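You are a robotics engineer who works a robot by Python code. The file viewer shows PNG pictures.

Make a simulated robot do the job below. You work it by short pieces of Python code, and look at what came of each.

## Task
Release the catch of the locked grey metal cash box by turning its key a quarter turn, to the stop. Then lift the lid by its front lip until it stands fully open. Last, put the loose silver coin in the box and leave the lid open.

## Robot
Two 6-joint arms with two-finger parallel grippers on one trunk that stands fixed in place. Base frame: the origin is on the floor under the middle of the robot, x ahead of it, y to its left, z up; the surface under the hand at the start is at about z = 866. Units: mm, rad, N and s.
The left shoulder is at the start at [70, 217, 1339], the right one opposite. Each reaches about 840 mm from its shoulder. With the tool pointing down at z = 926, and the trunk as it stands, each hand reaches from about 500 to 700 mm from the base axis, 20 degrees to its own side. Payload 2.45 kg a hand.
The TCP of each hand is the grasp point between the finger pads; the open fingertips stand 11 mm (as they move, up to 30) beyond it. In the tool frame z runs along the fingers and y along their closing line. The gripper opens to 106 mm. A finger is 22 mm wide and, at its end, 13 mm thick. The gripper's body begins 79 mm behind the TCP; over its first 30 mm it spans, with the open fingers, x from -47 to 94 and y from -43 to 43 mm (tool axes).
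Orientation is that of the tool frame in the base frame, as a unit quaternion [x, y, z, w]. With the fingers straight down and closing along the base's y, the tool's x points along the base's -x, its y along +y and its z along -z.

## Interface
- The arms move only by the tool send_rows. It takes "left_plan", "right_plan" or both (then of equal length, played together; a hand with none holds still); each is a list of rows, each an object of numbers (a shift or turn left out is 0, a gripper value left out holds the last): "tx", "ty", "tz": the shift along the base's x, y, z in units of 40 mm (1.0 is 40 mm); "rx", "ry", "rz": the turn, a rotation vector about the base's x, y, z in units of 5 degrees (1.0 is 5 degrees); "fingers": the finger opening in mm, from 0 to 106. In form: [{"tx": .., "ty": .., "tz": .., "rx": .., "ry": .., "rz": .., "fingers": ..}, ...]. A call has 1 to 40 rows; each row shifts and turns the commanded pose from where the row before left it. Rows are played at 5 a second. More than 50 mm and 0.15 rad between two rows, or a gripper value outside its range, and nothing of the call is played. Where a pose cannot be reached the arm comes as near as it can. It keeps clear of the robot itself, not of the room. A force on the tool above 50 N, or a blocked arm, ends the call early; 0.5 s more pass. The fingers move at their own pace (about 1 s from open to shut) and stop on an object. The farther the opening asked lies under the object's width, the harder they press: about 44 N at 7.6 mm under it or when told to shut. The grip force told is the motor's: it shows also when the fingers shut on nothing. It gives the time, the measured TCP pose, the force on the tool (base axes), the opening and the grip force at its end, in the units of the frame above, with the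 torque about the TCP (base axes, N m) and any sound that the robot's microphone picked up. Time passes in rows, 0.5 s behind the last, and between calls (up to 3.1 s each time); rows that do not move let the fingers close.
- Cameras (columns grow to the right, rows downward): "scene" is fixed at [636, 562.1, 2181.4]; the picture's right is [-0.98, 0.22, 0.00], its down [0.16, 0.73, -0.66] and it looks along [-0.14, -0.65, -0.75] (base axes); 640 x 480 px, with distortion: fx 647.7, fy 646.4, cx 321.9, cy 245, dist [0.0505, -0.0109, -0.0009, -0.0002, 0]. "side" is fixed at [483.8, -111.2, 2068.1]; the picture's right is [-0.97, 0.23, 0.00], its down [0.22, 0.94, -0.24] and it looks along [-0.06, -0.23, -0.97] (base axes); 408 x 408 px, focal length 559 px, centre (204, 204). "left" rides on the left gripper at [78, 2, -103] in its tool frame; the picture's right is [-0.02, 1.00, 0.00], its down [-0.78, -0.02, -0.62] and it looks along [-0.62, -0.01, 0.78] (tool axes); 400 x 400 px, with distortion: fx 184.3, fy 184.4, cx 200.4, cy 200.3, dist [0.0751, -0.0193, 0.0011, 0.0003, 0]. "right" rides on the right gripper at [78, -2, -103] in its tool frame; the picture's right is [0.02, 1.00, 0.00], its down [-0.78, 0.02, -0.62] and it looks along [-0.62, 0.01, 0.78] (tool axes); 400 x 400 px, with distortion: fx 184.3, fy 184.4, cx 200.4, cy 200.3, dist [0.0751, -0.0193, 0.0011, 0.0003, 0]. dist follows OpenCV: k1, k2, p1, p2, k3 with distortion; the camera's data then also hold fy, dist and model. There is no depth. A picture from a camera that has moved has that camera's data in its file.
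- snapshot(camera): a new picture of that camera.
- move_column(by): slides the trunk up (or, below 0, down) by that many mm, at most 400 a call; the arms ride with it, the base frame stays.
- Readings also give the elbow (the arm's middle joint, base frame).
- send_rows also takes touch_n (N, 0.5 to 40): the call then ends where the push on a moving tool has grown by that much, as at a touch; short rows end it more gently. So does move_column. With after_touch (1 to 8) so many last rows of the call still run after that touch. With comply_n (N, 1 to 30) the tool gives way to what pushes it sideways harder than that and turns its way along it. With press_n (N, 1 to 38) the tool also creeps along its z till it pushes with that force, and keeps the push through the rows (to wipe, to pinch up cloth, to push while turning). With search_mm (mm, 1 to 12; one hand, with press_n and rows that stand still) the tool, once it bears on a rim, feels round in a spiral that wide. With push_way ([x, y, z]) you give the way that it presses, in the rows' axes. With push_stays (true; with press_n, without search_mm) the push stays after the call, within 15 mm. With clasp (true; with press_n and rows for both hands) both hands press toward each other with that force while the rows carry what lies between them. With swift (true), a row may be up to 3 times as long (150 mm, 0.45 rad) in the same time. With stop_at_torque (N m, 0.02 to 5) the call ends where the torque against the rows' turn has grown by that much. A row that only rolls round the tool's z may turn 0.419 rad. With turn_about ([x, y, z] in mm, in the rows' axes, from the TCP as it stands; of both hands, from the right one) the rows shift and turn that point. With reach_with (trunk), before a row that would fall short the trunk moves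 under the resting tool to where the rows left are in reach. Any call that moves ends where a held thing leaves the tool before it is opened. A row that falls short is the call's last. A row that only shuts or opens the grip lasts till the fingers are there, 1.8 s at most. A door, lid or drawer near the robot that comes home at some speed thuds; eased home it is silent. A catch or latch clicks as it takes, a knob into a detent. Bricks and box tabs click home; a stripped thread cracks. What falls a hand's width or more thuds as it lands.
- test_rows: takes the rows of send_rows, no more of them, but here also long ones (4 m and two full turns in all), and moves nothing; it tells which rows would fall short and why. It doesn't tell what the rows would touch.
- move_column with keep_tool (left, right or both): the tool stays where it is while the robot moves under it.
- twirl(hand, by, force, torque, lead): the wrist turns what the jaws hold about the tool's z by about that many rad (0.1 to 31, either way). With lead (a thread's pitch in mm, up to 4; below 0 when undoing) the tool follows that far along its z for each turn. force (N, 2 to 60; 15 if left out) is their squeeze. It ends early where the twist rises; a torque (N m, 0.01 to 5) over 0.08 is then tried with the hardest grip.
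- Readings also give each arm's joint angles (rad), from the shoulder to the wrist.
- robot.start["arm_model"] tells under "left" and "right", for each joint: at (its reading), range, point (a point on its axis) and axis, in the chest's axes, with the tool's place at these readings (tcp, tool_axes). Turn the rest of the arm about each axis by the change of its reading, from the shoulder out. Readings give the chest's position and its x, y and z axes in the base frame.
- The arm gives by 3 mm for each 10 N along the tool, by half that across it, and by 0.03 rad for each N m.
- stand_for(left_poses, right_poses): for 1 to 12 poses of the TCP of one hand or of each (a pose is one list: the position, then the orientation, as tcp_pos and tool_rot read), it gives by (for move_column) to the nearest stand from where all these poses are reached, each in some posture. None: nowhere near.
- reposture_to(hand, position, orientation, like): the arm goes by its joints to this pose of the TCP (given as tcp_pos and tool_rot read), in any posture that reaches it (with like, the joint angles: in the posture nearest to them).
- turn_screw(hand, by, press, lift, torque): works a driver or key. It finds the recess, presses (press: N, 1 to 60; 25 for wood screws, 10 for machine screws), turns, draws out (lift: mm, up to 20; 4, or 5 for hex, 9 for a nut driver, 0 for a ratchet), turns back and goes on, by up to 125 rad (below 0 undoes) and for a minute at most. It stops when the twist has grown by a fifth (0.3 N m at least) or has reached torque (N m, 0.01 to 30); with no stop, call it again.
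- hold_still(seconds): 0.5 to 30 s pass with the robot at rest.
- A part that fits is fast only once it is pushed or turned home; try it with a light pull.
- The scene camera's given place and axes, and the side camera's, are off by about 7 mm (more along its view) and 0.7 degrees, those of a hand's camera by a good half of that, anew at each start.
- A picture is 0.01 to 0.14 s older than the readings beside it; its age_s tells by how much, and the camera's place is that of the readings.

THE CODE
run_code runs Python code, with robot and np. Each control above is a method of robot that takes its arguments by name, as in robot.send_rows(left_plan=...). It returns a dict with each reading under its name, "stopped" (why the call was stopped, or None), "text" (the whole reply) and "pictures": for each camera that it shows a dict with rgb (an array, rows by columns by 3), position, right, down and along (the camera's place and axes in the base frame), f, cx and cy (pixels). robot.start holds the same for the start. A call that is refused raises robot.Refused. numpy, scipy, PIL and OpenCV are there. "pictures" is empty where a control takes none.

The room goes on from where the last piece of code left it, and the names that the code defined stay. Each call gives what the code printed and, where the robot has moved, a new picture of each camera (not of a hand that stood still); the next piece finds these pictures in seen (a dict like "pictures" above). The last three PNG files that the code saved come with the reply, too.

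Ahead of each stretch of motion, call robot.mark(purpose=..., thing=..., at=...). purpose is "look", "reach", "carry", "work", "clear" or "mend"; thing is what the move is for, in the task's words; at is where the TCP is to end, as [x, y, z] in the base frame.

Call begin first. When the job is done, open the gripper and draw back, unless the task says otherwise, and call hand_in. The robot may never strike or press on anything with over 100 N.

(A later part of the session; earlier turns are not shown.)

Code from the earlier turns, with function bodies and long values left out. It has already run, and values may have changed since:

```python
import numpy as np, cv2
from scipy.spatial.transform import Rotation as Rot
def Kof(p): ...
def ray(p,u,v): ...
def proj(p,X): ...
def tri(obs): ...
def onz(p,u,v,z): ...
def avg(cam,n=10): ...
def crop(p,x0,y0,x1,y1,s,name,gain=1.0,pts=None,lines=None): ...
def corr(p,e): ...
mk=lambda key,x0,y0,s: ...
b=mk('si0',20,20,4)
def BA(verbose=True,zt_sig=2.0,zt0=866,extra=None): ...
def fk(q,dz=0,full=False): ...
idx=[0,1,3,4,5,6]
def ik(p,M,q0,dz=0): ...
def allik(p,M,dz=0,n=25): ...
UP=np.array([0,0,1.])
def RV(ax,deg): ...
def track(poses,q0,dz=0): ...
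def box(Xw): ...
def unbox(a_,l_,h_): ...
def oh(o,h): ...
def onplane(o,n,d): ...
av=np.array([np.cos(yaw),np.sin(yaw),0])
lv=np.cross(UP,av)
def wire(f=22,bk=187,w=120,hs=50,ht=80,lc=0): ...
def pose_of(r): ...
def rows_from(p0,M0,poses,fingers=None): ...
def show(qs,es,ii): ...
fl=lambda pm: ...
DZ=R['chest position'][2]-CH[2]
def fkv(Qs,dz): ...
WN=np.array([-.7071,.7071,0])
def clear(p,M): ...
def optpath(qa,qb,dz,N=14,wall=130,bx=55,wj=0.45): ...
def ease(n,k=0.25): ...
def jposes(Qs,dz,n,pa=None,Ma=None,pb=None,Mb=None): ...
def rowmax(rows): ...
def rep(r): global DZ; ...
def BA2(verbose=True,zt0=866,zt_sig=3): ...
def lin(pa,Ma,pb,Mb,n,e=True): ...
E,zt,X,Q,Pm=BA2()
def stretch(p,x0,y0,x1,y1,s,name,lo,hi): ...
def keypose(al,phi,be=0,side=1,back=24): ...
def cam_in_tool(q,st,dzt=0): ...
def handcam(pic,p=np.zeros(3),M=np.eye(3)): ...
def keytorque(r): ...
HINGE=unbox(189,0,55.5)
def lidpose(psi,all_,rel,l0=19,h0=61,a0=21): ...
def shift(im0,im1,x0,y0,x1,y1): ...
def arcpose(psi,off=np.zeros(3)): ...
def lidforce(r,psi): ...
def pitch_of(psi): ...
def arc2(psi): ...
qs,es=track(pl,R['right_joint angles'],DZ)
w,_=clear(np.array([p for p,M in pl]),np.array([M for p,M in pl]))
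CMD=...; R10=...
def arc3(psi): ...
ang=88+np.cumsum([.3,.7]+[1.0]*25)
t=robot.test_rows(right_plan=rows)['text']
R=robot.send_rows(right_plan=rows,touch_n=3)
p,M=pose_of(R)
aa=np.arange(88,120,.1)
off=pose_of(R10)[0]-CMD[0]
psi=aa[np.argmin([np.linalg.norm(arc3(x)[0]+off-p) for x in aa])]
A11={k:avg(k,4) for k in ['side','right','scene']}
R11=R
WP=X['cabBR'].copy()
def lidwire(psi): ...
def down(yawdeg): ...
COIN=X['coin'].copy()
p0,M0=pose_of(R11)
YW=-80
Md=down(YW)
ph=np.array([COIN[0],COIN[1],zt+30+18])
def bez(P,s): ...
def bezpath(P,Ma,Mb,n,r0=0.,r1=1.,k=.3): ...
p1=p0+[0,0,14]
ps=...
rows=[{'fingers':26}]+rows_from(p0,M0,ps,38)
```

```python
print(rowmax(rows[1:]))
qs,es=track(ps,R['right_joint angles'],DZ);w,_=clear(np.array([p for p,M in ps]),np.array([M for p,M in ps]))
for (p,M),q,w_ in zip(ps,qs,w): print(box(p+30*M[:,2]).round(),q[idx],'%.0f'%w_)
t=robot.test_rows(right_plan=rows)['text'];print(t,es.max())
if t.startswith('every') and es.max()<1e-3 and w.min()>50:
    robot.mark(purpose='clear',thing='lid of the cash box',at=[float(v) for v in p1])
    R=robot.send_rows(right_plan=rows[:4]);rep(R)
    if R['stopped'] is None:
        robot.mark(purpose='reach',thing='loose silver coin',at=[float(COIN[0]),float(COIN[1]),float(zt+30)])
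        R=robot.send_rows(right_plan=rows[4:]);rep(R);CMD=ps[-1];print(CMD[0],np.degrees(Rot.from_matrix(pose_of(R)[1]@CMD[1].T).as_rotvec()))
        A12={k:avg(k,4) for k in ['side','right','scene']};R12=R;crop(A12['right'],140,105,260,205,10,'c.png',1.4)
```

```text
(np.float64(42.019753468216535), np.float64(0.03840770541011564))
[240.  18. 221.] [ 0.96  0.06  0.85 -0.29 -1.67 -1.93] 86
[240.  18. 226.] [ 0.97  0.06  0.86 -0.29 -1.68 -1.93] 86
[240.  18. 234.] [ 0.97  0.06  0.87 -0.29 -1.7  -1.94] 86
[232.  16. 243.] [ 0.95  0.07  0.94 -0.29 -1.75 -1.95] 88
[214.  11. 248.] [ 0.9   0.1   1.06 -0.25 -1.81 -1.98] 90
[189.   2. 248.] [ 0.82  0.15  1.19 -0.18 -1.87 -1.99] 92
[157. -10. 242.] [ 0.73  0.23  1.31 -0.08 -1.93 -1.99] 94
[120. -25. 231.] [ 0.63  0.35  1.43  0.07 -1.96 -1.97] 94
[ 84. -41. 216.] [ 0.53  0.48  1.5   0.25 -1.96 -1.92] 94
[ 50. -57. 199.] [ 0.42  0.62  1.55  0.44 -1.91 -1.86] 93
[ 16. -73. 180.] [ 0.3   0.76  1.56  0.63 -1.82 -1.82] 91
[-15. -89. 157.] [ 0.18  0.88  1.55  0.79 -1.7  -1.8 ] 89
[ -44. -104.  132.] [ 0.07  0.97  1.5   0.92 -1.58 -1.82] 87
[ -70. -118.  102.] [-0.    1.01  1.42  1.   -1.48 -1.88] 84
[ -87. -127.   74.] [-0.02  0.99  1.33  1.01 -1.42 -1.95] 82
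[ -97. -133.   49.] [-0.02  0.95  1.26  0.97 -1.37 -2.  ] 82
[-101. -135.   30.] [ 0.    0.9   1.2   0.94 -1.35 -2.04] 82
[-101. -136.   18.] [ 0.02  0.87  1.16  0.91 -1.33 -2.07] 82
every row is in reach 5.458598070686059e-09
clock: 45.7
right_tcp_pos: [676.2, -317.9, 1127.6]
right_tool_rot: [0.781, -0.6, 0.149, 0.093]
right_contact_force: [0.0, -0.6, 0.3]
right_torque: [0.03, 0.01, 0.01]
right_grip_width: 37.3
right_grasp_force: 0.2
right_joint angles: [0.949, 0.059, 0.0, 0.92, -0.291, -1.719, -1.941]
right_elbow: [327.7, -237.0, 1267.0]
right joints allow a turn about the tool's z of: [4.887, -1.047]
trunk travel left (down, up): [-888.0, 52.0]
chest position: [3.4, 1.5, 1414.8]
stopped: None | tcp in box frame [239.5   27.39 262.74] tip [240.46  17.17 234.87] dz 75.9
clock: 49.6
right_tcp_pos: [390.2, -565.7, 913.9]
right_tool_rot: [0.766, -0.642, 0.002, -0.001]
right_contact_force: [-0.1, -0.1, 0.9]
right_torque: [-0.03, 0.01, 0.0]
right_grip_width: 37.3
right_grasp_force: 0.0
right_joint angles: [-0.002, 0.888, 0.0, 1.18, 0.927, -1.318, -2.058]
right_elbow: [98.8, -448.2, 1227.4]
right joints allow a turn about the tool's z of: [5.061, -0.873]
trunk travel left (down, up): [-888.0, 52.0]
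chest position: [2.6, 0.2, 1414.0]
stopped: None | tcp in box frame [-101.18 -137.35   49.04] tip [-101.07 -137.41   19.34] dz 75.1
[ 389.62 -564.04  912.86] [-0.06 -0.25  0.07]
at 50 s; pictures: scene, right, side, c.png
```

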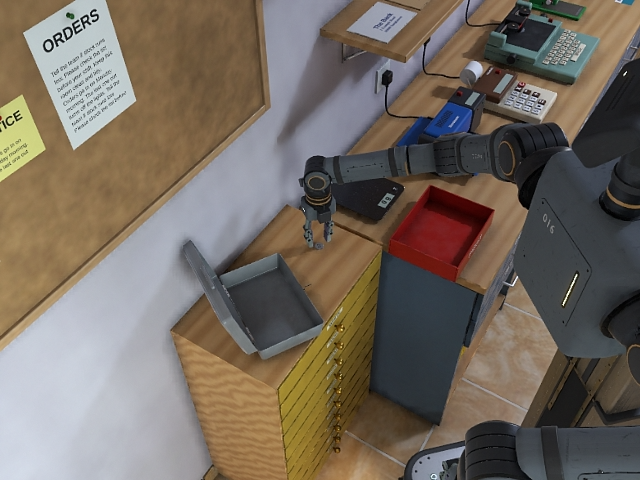

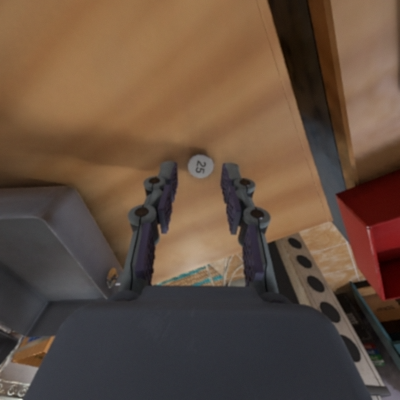

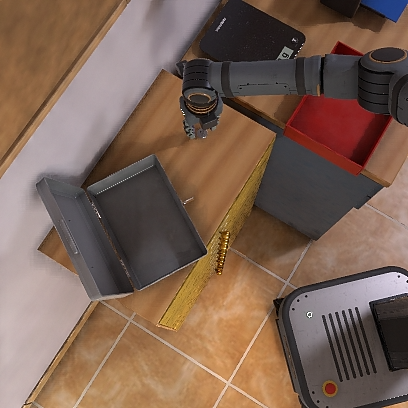

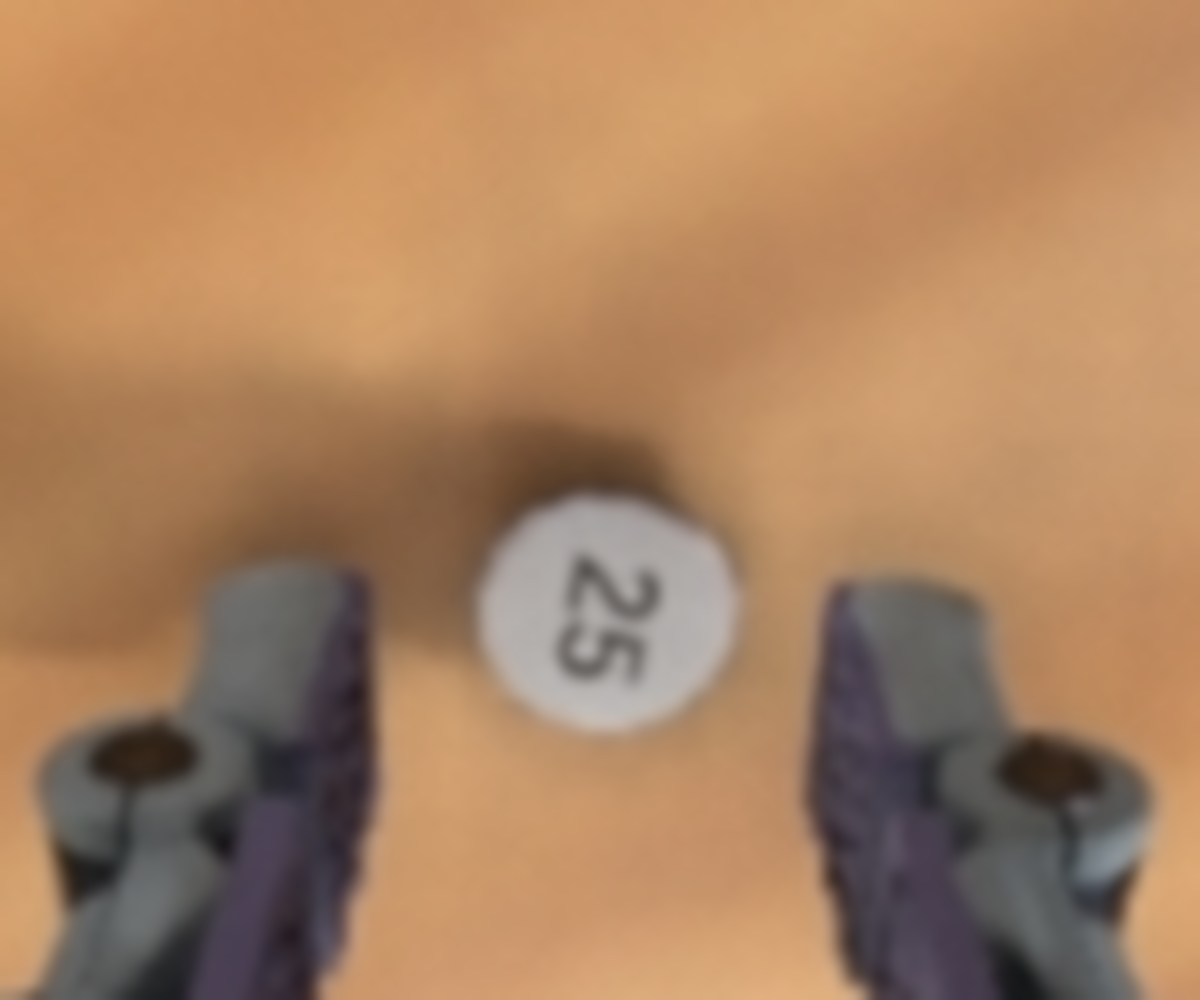

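```python
p0,M0=pose_of(R12);Q['r12']=handcam(A12['right'],p0,M0)
c9=mk('r12',140,105,10)
e4=[onz(Q['r12'],*c9(*q)[1:],zt+2) for q in [(477,612),(739,612),(606,494),(606,735)]]
Cc=(e4[2]+e4[3])/2;Cc+=M0[:,1]*(((e4[0]+e4[1])/2-Cc)@M0[:,1]);print(Cc,COIN,np.linalg.norm(e4[0]-e4[1]),np.linalg.norm(e4[2]-e4[3]),M0.T@(Cc-p0))
tgt=(Cc*.6+COIN*.4);d=tgt-p0
robot.mark(purpose='reach',thing='loose silver coin',at=[float(tgt[0]),float(tgt[1]),float(zt+30)])
dzs=[3,4.5,4,2.5,1.5]+[.7]*11
rows=[dict(tx=float(d[0]/160) if i<4 else 0.,ty=float(d[1]/160) if i<4 else 0.,tz=-z/40,fingers=33) for i,z in enumerate(dzs)]
R=robot.send_rows(right_plan=rows,touch_n=3);rep(R)
A13=avg('right',4);R13=R;crop(A13,150,130,250,210,11,'c.png',1.5)
```

```text
[ 388.74 -563.    866.86] [ 389.62 -564.04  866.83] 24.769872102379015 25.410745483618964 [-3.    1.16 47.03]
clock: 52.6
right_tcp_pos: [388.8, -561.7, 895.8]
right_tool_rot: [0.766, -0.642, 0.001, -0.001]
right_contact_force: [-0.5, 1.4, 0.9]
right_torque: [-0.01, 0.03, 0.01]
right_grip_width: 32.3
right_grasp_force: 0.1
right_joint angles: [0.026, 0.84, 0.0, 1.126, 0.881, -1.299, -2.086]
right_elbow: [104.5, -439.6, 1216.7]
right joints allow a turn about the tool's z of: [5.061, -0.873]
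trunk travel left (down, up): [-888.0, 52.0]
chest position: [2.6, 0.4, 1414.0]
stopped in row 12 (right hand): the force on the tool changed by as much as was asked; the commanded pose now lies on the row's line, as far along as the tool got
stopped: stopped in row 12 (right hand): the force on the tool changed by as much as was asked; the commanded pose now lies on the row's line, as far along as the tool got | tcp in box frame [-101.49 -133.12   30.94] tip [-101.41 -133.14    1.24] dz 75.1
at 53 s; pictures: scene, right, side, c.png
```

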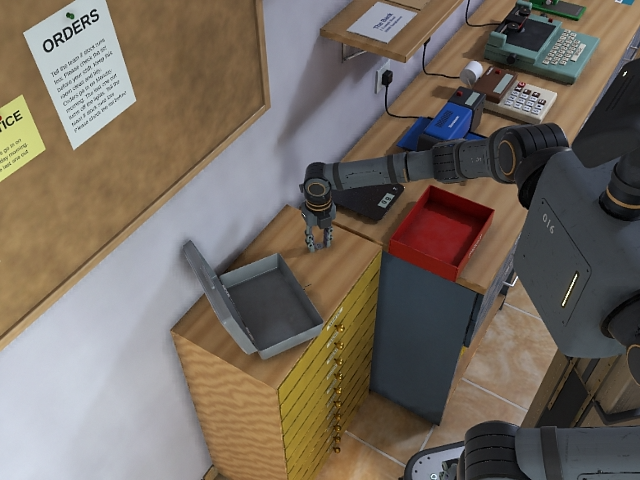

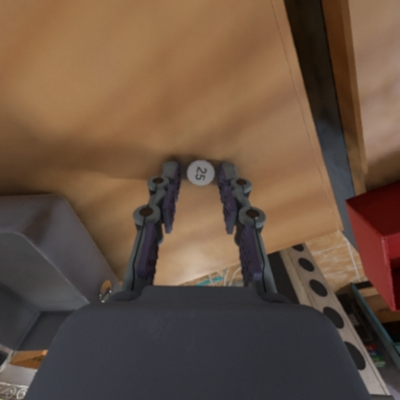

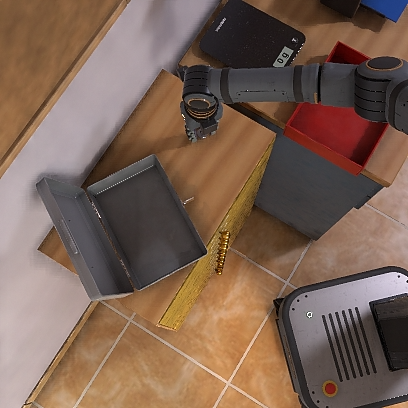

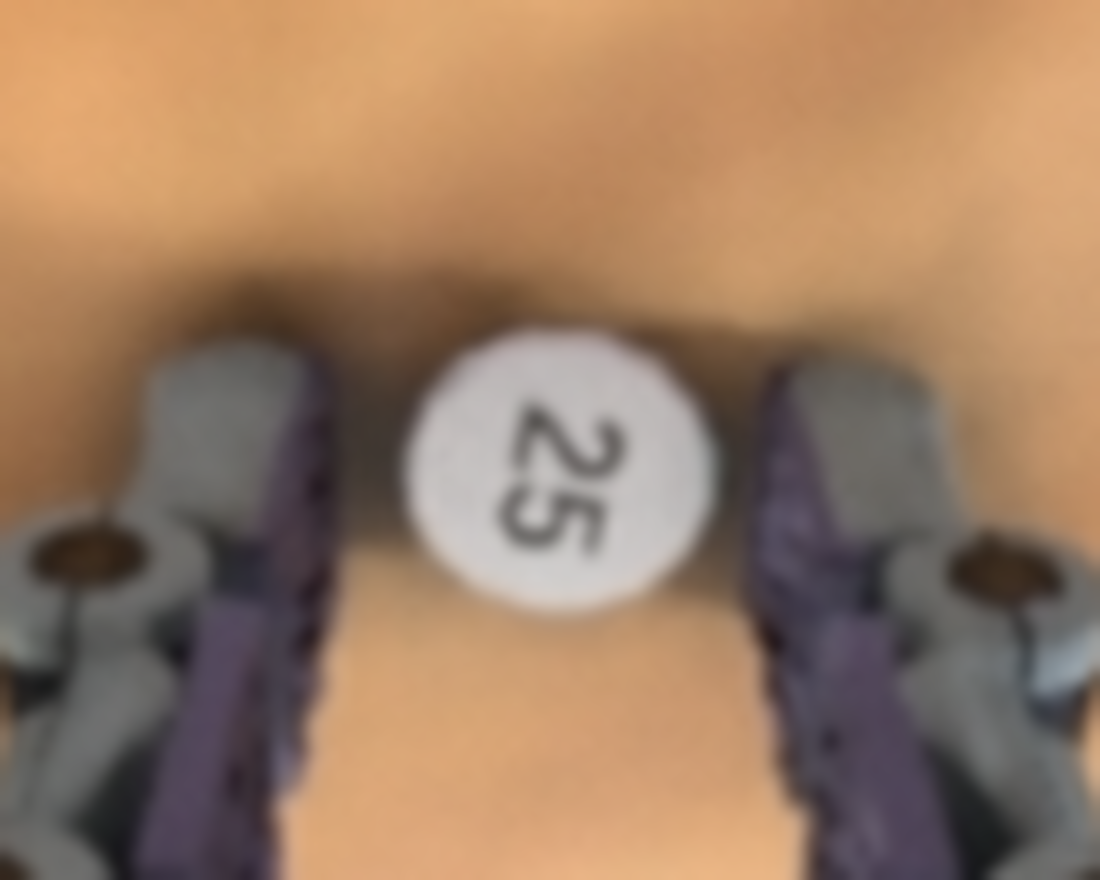

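```python
y_=M0[:,1]*1.0
R=robot.send_rows(right_plan=[dict(tx=float(y_[0]/40),ty=float(y_[1]/40),tz=-.2/40,fingers=21),{},{}]);rep(R)
if 22.5<R['right_grip_width']<26 and R['right_grasp_force']>8:
    PLACE=unbox(92,-20,0)
    robot.mark(purpose='carry',thing='loose silver coin',at=[float(PLACE[0]),float(PLACE[1]),float(zt+34)])
    R=robot.send_rows(right_plan=[dict(tz=z/40) for z in (2,5,8,8)]);rep(R)
A14=avg('right',4);R14=R;crop(A14,150,130,250,210,11,'c.png',1.5)
```

```text
clock: 53.2
right_tcp_pos: [386.9, -562.0, 896.0]
right_tool_rot: [0.766, -0.642, 0.001, -0.001]
right_contact_force: [-0.2, -2.0, 2.6]
right_mean force: [0.25, -0.05, 1.85]
right_torque: [0.04, -0.01, -0.02]
right_grip_width: 24.4
right_grasp_force: 14.6
right_joint angles: [0.021, 0.843, 0.0, 1.129, 0.887, -1.297, -2.086]
right_elbow: [104.2, -440.6, 1222.1]
right joints allow a turn about the tool's z of: [5.061, -0.873]
trunk travel left (down, up): [-888.0, 52.0]
chest position: [2.3, 0.7, 1414.1]
stopped: None | tcp in box frame [-103.4  -132.92   31.14] tip [-103.32 -132.93    1.44] dz 75.2
clock: 54.5
right_tcp_pos: [387.6, -560.9, 917.3]
right_tool_rot: [0.766, -0.642, 0.001, -0.001]
right_contact_force: [-0.2, -0.4, -0.3]
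right_torque: [0.05, 0.02, 0.05]
right_grip_width: 24.4
right_grasp_force: 14.4
right_joint angles: [-0.023, 0.902, 0.0, 1.211, 0.941, -1.325, -2.035]
right_elbow: [96.4, -448.0, 1227.2]
right joints allow a turn about the tool's z of: [4.887, -0.873]
trunk travel left (down, up): [-888.0, 52.0]
chest position: [2.7, 0.2, 1414.0]
stopped: None | tcp in box frame [-102.44 -132.04   52.44] tip [-102.36 -132.05   22.74] dz 75.1
at 55 s; pictures: scene, right, side, c.png
```

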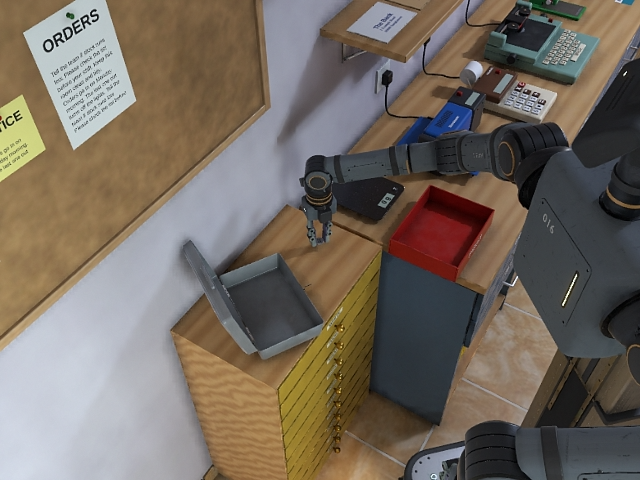

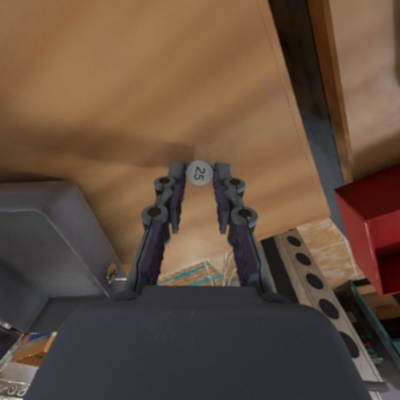

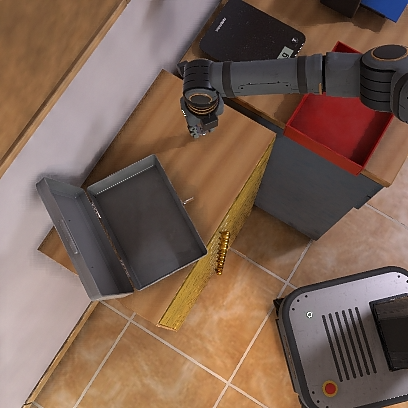

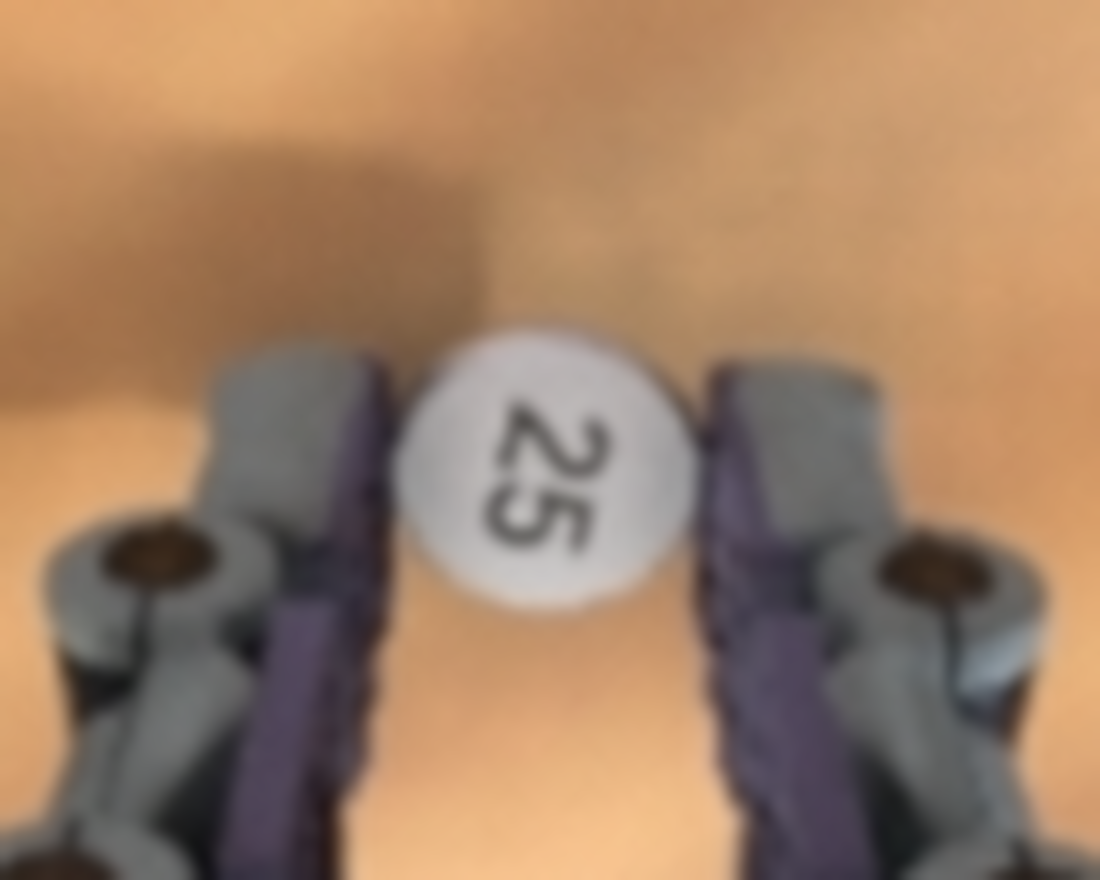

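```python
Xf,e=tri([(Q['si11'],)+mk(0,20,140,6)(803,149)[1:],(Q['sc11'],)+mk(0,160,190,5)(587,385)[1:]]);hf=box(Xf)[2];print('floor corner',box(Xf),e)
p0,_=pose_of(R14)
pe=PLACE+[0,0,31+max(hf,2)+9]
ps=bezpath([p0,p0+[8,6,92],pe+[-3,-2,105],pe],Md,Md,14)
rows=rows_from(p0,Md,ps);print(rowmax(rows))
qs,es=track(ps,R['right_joint angles'],DZ);w,_=clear(np.array([p for p,M in ps]),np.array([M for p,M in ps]))
B=np.array([box(p+30*M[:,2]) for p,M in ps])
for b_,q,w_ in zip(B,qs,w): print(b_.round(),q[idx],'%.0f'%w_)
t=robot.test_rows(right_plan=rows)['text'];print(t)
if t.startswith('every') and B[(B[:,0]>-25)&(B[:,0]<62),2].min()>72 and -3<hf<10:
    R=robot.send_rows(right_plan=rows);rep(R)
    if R['stopped'] is None and R['right_grip_width']>23:
        R=robot.send_rows(right_plan=[dict(tz=-z/40) for z in [2.5,2,1.5]+[.9]*12],touch_n=3);rep(R)
    A15=avg('right',4);R15=R;crop(A15,150,130,250,210,11,'c.png',1.5)
```

```text
floor corner [  31.15 -119.2     8.29] [0.35 0.35]
(np.float64(27.748856860428155), np.float64(0.0))
[-101. -131.   31.] [-0.02  0.91  1.22  0.94 -1.34 -2.02] 85
[ -97. -129.   43.] [-0.02  0.93  1.26  0.96 -1.37 -2.  ] 85
[ -88. -124.   58.] [-0.02  0.95  1.31  0.97 -1.4  -1.96] 85
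[ -71. -115.   73.] [ 0.02  0.93  1.35  0.94 -1.46 -1.93] 85
[ -50. -102.   85.] [ 0.09  0.88  1.37  0.88 -1.53 -1.9 ] 85
[-26. -89.  92.] [ 0.17  0.81  1.37  0.79 -1.6  -1.89] 85
[ -2. -75.  94.] [ 0.24  0.72  1.35  0.7  -1.64 -1.89] 85
[ 21. -61.  92.] [ 0.31  0.64  1.31  0.61 -1.67 -1.9 ] 85
[ 45. -47.  85.] [ 0.38  0.55  1.25  0.51 -1.67 -1.91] 86
[ 66. -35.  73.] [ 0.44  0.48  1.17  0.43 -1.65 -1.93] 86
[ 81. -26.  56.] [ 0.48  0.42  1.08  0.37 -1.6  -1.94] 86
[ 89. -22.  40.] [ 0.51  0.39  1.    0.34 -1.54 -1.95] 86
[ 91. -20.  26.] [ 0.53  0.37  0.93  0.32 -1.5  -1.96] 86
[ 92. -20.  18.] [ 0.54  0.36  0.9   0.31 -1.47 -1.97] 86
every row is in reach
clock: 57.8
right_tcp_pos: [546.9, -403.9, 912.5]
right_tool_rot: [0.766, -0.642, 0.002, -0.002]
right_contact_force: [-0.2, -0.1, -0.3]
right_torque: [-0.01, -0.01, -0.04]
right_grip_width: 24.4
right_grasp_force: 14.7
right_joint angles: [0.52, 0.37, 0.0, 0.925, 0.323, -1.473, -1.967]
right_elbow: [232.3, -323.8, 1188.9]
right joints allow a turn about the tool's z of: [4.887, -1.047]
trunk travel left (down, up): [-888.0, 52.0]
chest position: [4.8, -0.3, 1414.3]
stopped: None | tcp in box frame [ 92.26 -21.96  47.64] tip [ 92.42 -21.99  17.94] dz 75.4
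clock: 61.3
right_tcp_pos: [548.1, -402.7, 899.6]
right_tool_rot: [0.766, -0.642, 0.002, -0.002]
right_contact_force: [0.3, 0.1, -0.2]
right_torque: [0.0, 0.02, -0.03]
right_grip_width: 24.4
right_grasp_force: 14.4
right_joint angles: [0.538, 0.358, 0.0, 0.859, 0.311, -1.426, -1.981]
right_elbow: [236.7, -320.5, 1189.3]
right joints allow a turn about the tool's z of: [4.887, -0.873]
trunk travel left (down, up): [-888.0, 52.0]
chest position: [4.7, -0.3, 1414.3]
stopped in row 15 (right hand): the force on the tool changed by as much as was asked; the commanded pose now lies on the row's line, as far along as the tool got
stopped: stopped in row 15 (right hand): the force on the tool changed by as much as was asked; the commanded pose now lies on the row's line, as far along as the tool got | tcp in box frame [ 93.73 -21.11  34.74] tip [ 93.89 -21.14   5.04] dz 75.4
at 61 s; pictures: scene, right, side, c.png
```

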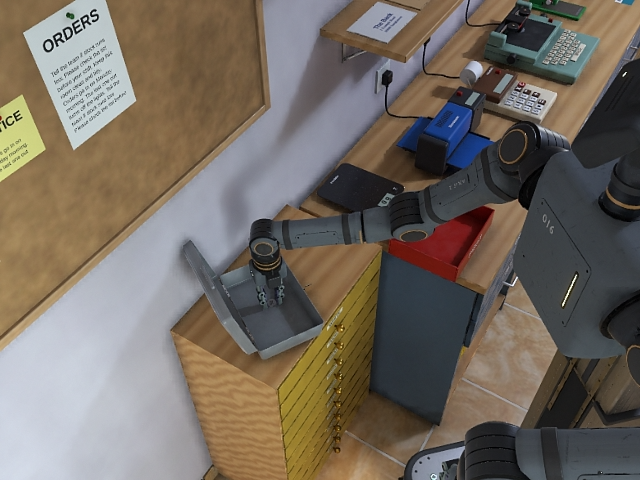

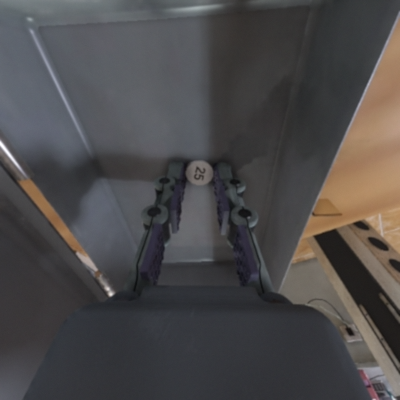

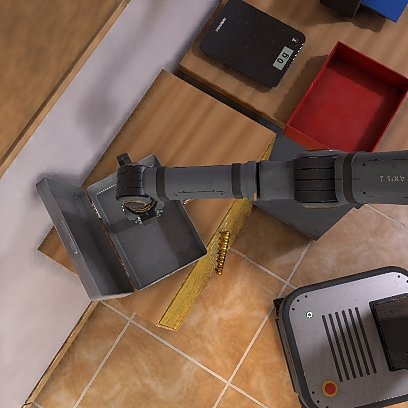

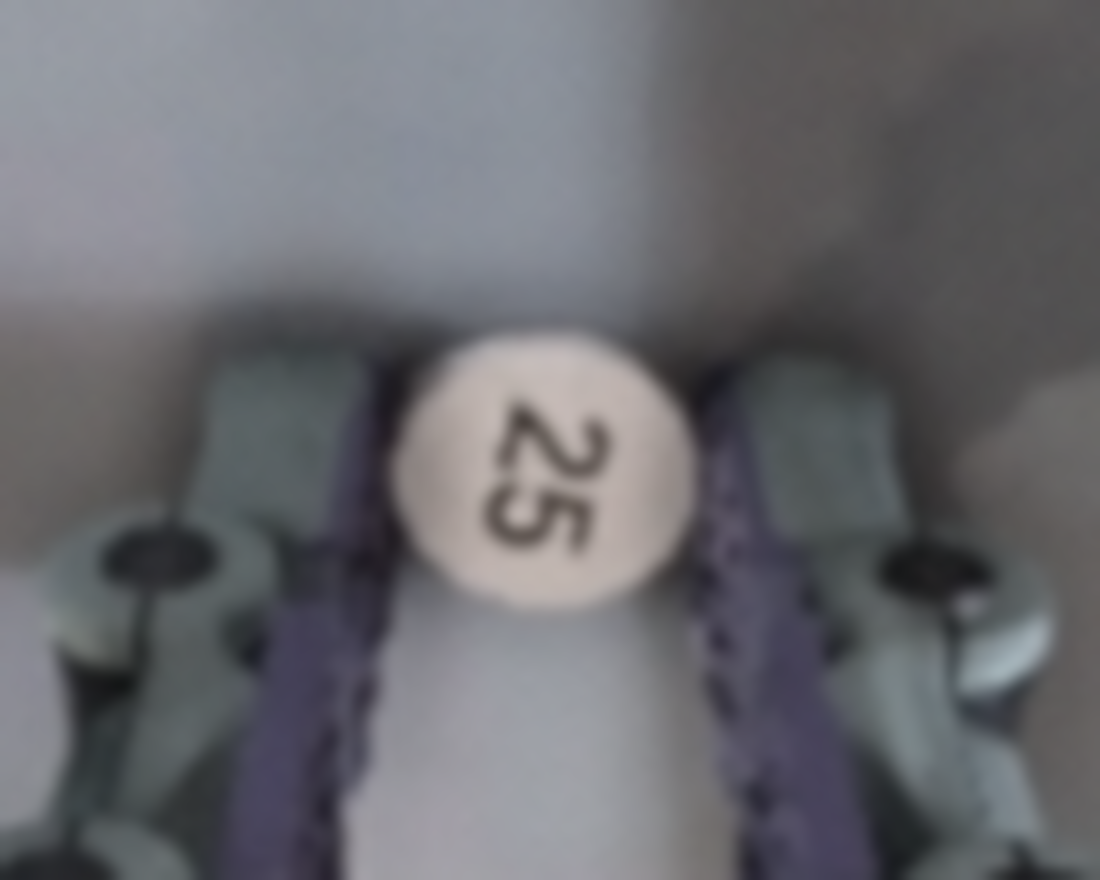

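```python
p0,_=pose_of(R15)
pe=unbox(35,-30,205)
ps=bezpath([p0,p0+[0,0,120],pe],Md,Md,9)
fg=[38 if box(p)[2]<110 else 80 for p,M in ps]
rows=rows_from(p0,Md,ps,fg);print(rowmax(rows))
qs,es=track(ps,R['right_joint angles'],DZ);print(qs[-1],es.max())
t=robot.test_rows(right_plan=rows)['text'];print(t)
if t.startswith('every'):
    robot.mark(purpose='clear',thing='loose silver coin',at=[float(v) for v in pe])
    R=robot.send_rows(right_plan=[{'fingers':38}]+rows);rep(R)
    A16={k:avg(k,4) for k in ['side','right','scene']}
    crop(corr(A16['side'],E['side']),20,140,220,310,5,'b.png',1.4,lines=lidwire(104.5)+wire(21,187,121,55,55,-1)[1:2])
    crop(A16['scene'],160,200,350,370,5,'a.png',1.4)
```

```text
(np.float64(27.097542919424473), np.float64(0.0))
[ 0.36  0.66  0.    1.52  0.65 -1.9  -1.78] 1.500938365389771e-10
every row is in reach
clock: 64.2
right_tcp_pos: [491.7, -428.1, 1071.5]
right_tool_rot: [0.766, -0.642, 0.001, -0.003]
right_contact_force: [0.7, 0.1, -0.3]
right_torque: [0.01, -0.05, -0.03]
right_grip_width: 79.8
right_grasp_force: 0.0
right_joint angles: [0.337, 0.691, 0.0, 1.555, 0.689, -1.888, -1.756]
right_elbow: [172.8, -405.8, 1207.9]
right joints allow a turn about the tool's z of: [4.712, -1.222]
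trunk travel left (down, up): [-888.0, 52.0]
chest position: [3.3, -0.5, 1414.1]
stopped: None | tcp in box frame [ 32.66 -30.94 206.64] tip [ 32.84 -30.89 176.94] dz 75.2
at 64 s; pictures: scene, right, side, b.png, a.png
```

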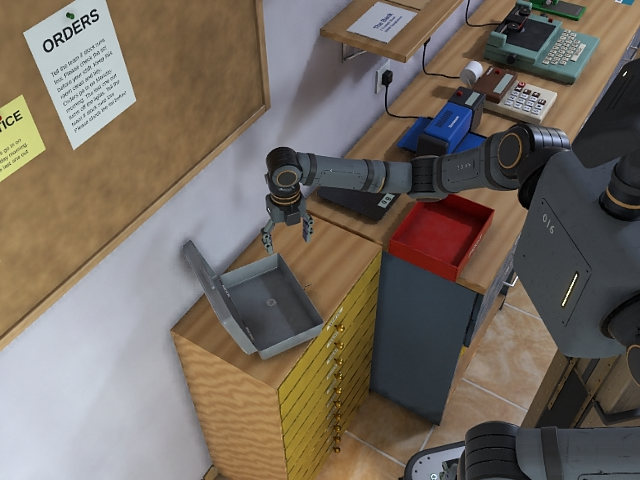

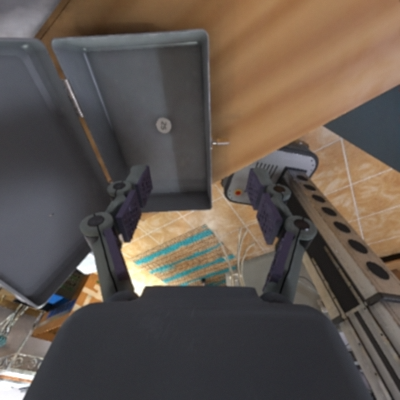

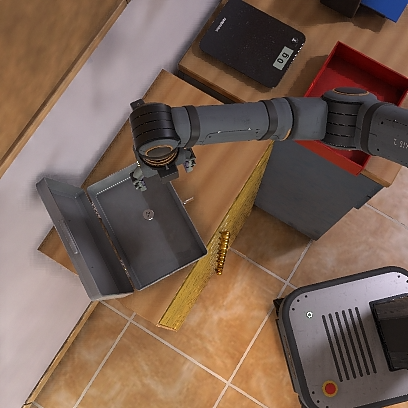

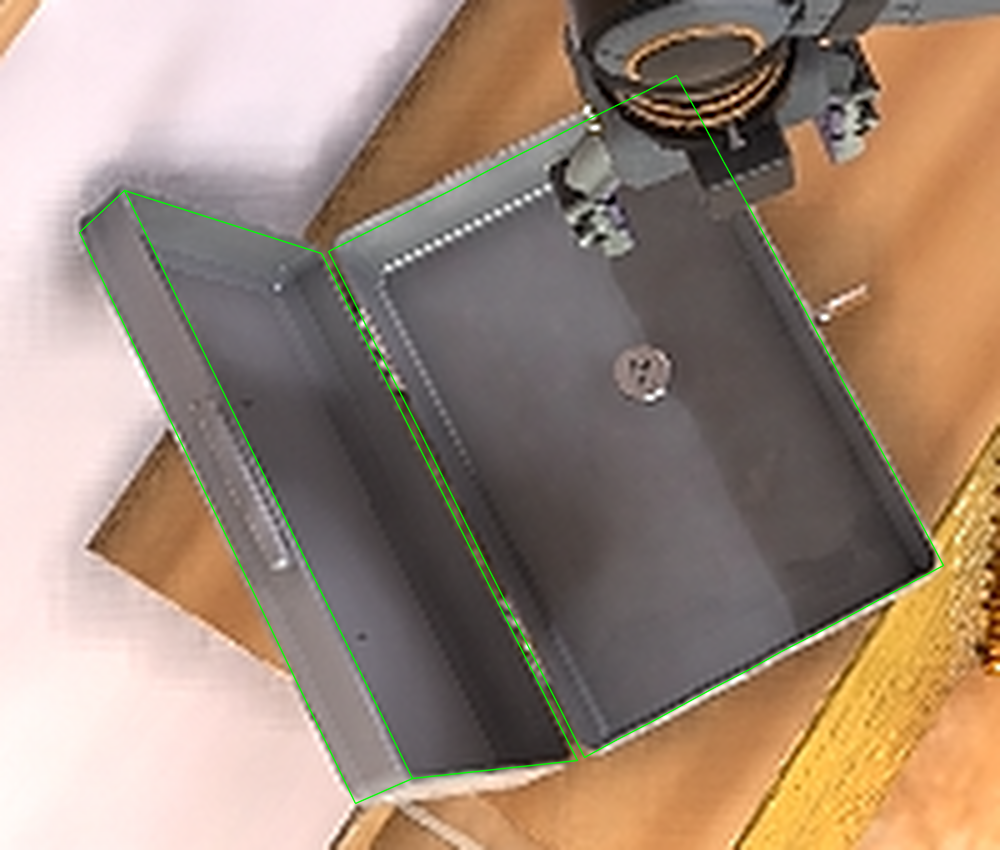

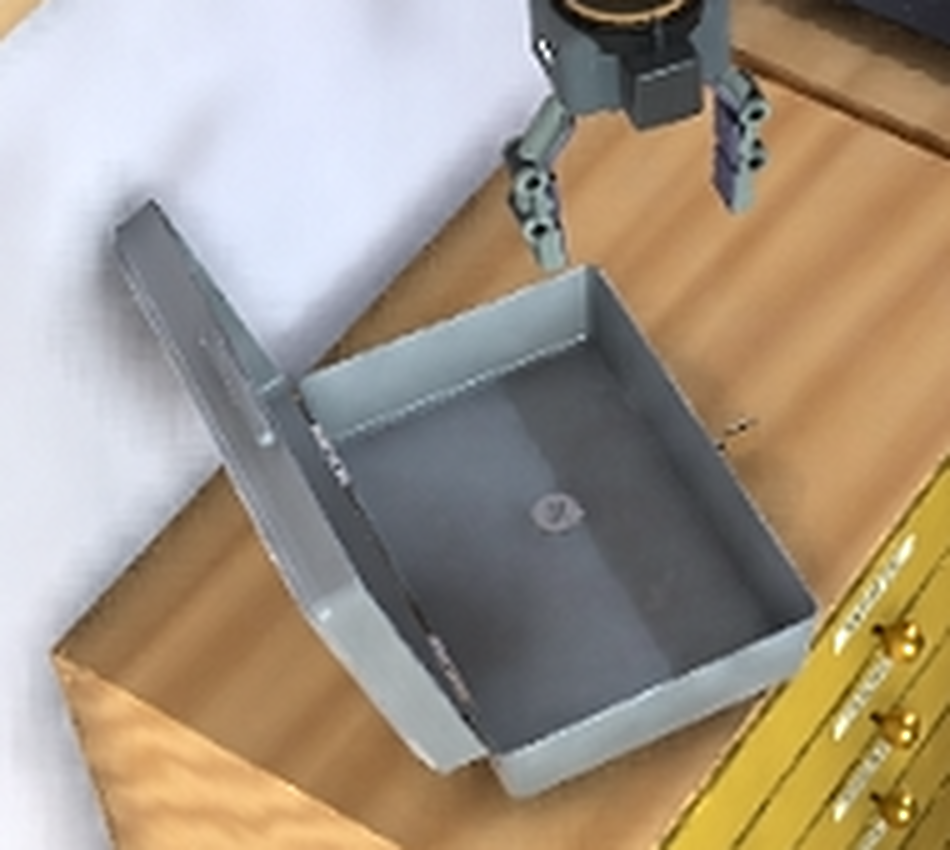

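Request:
hand_in()

```text
Handed in.
```

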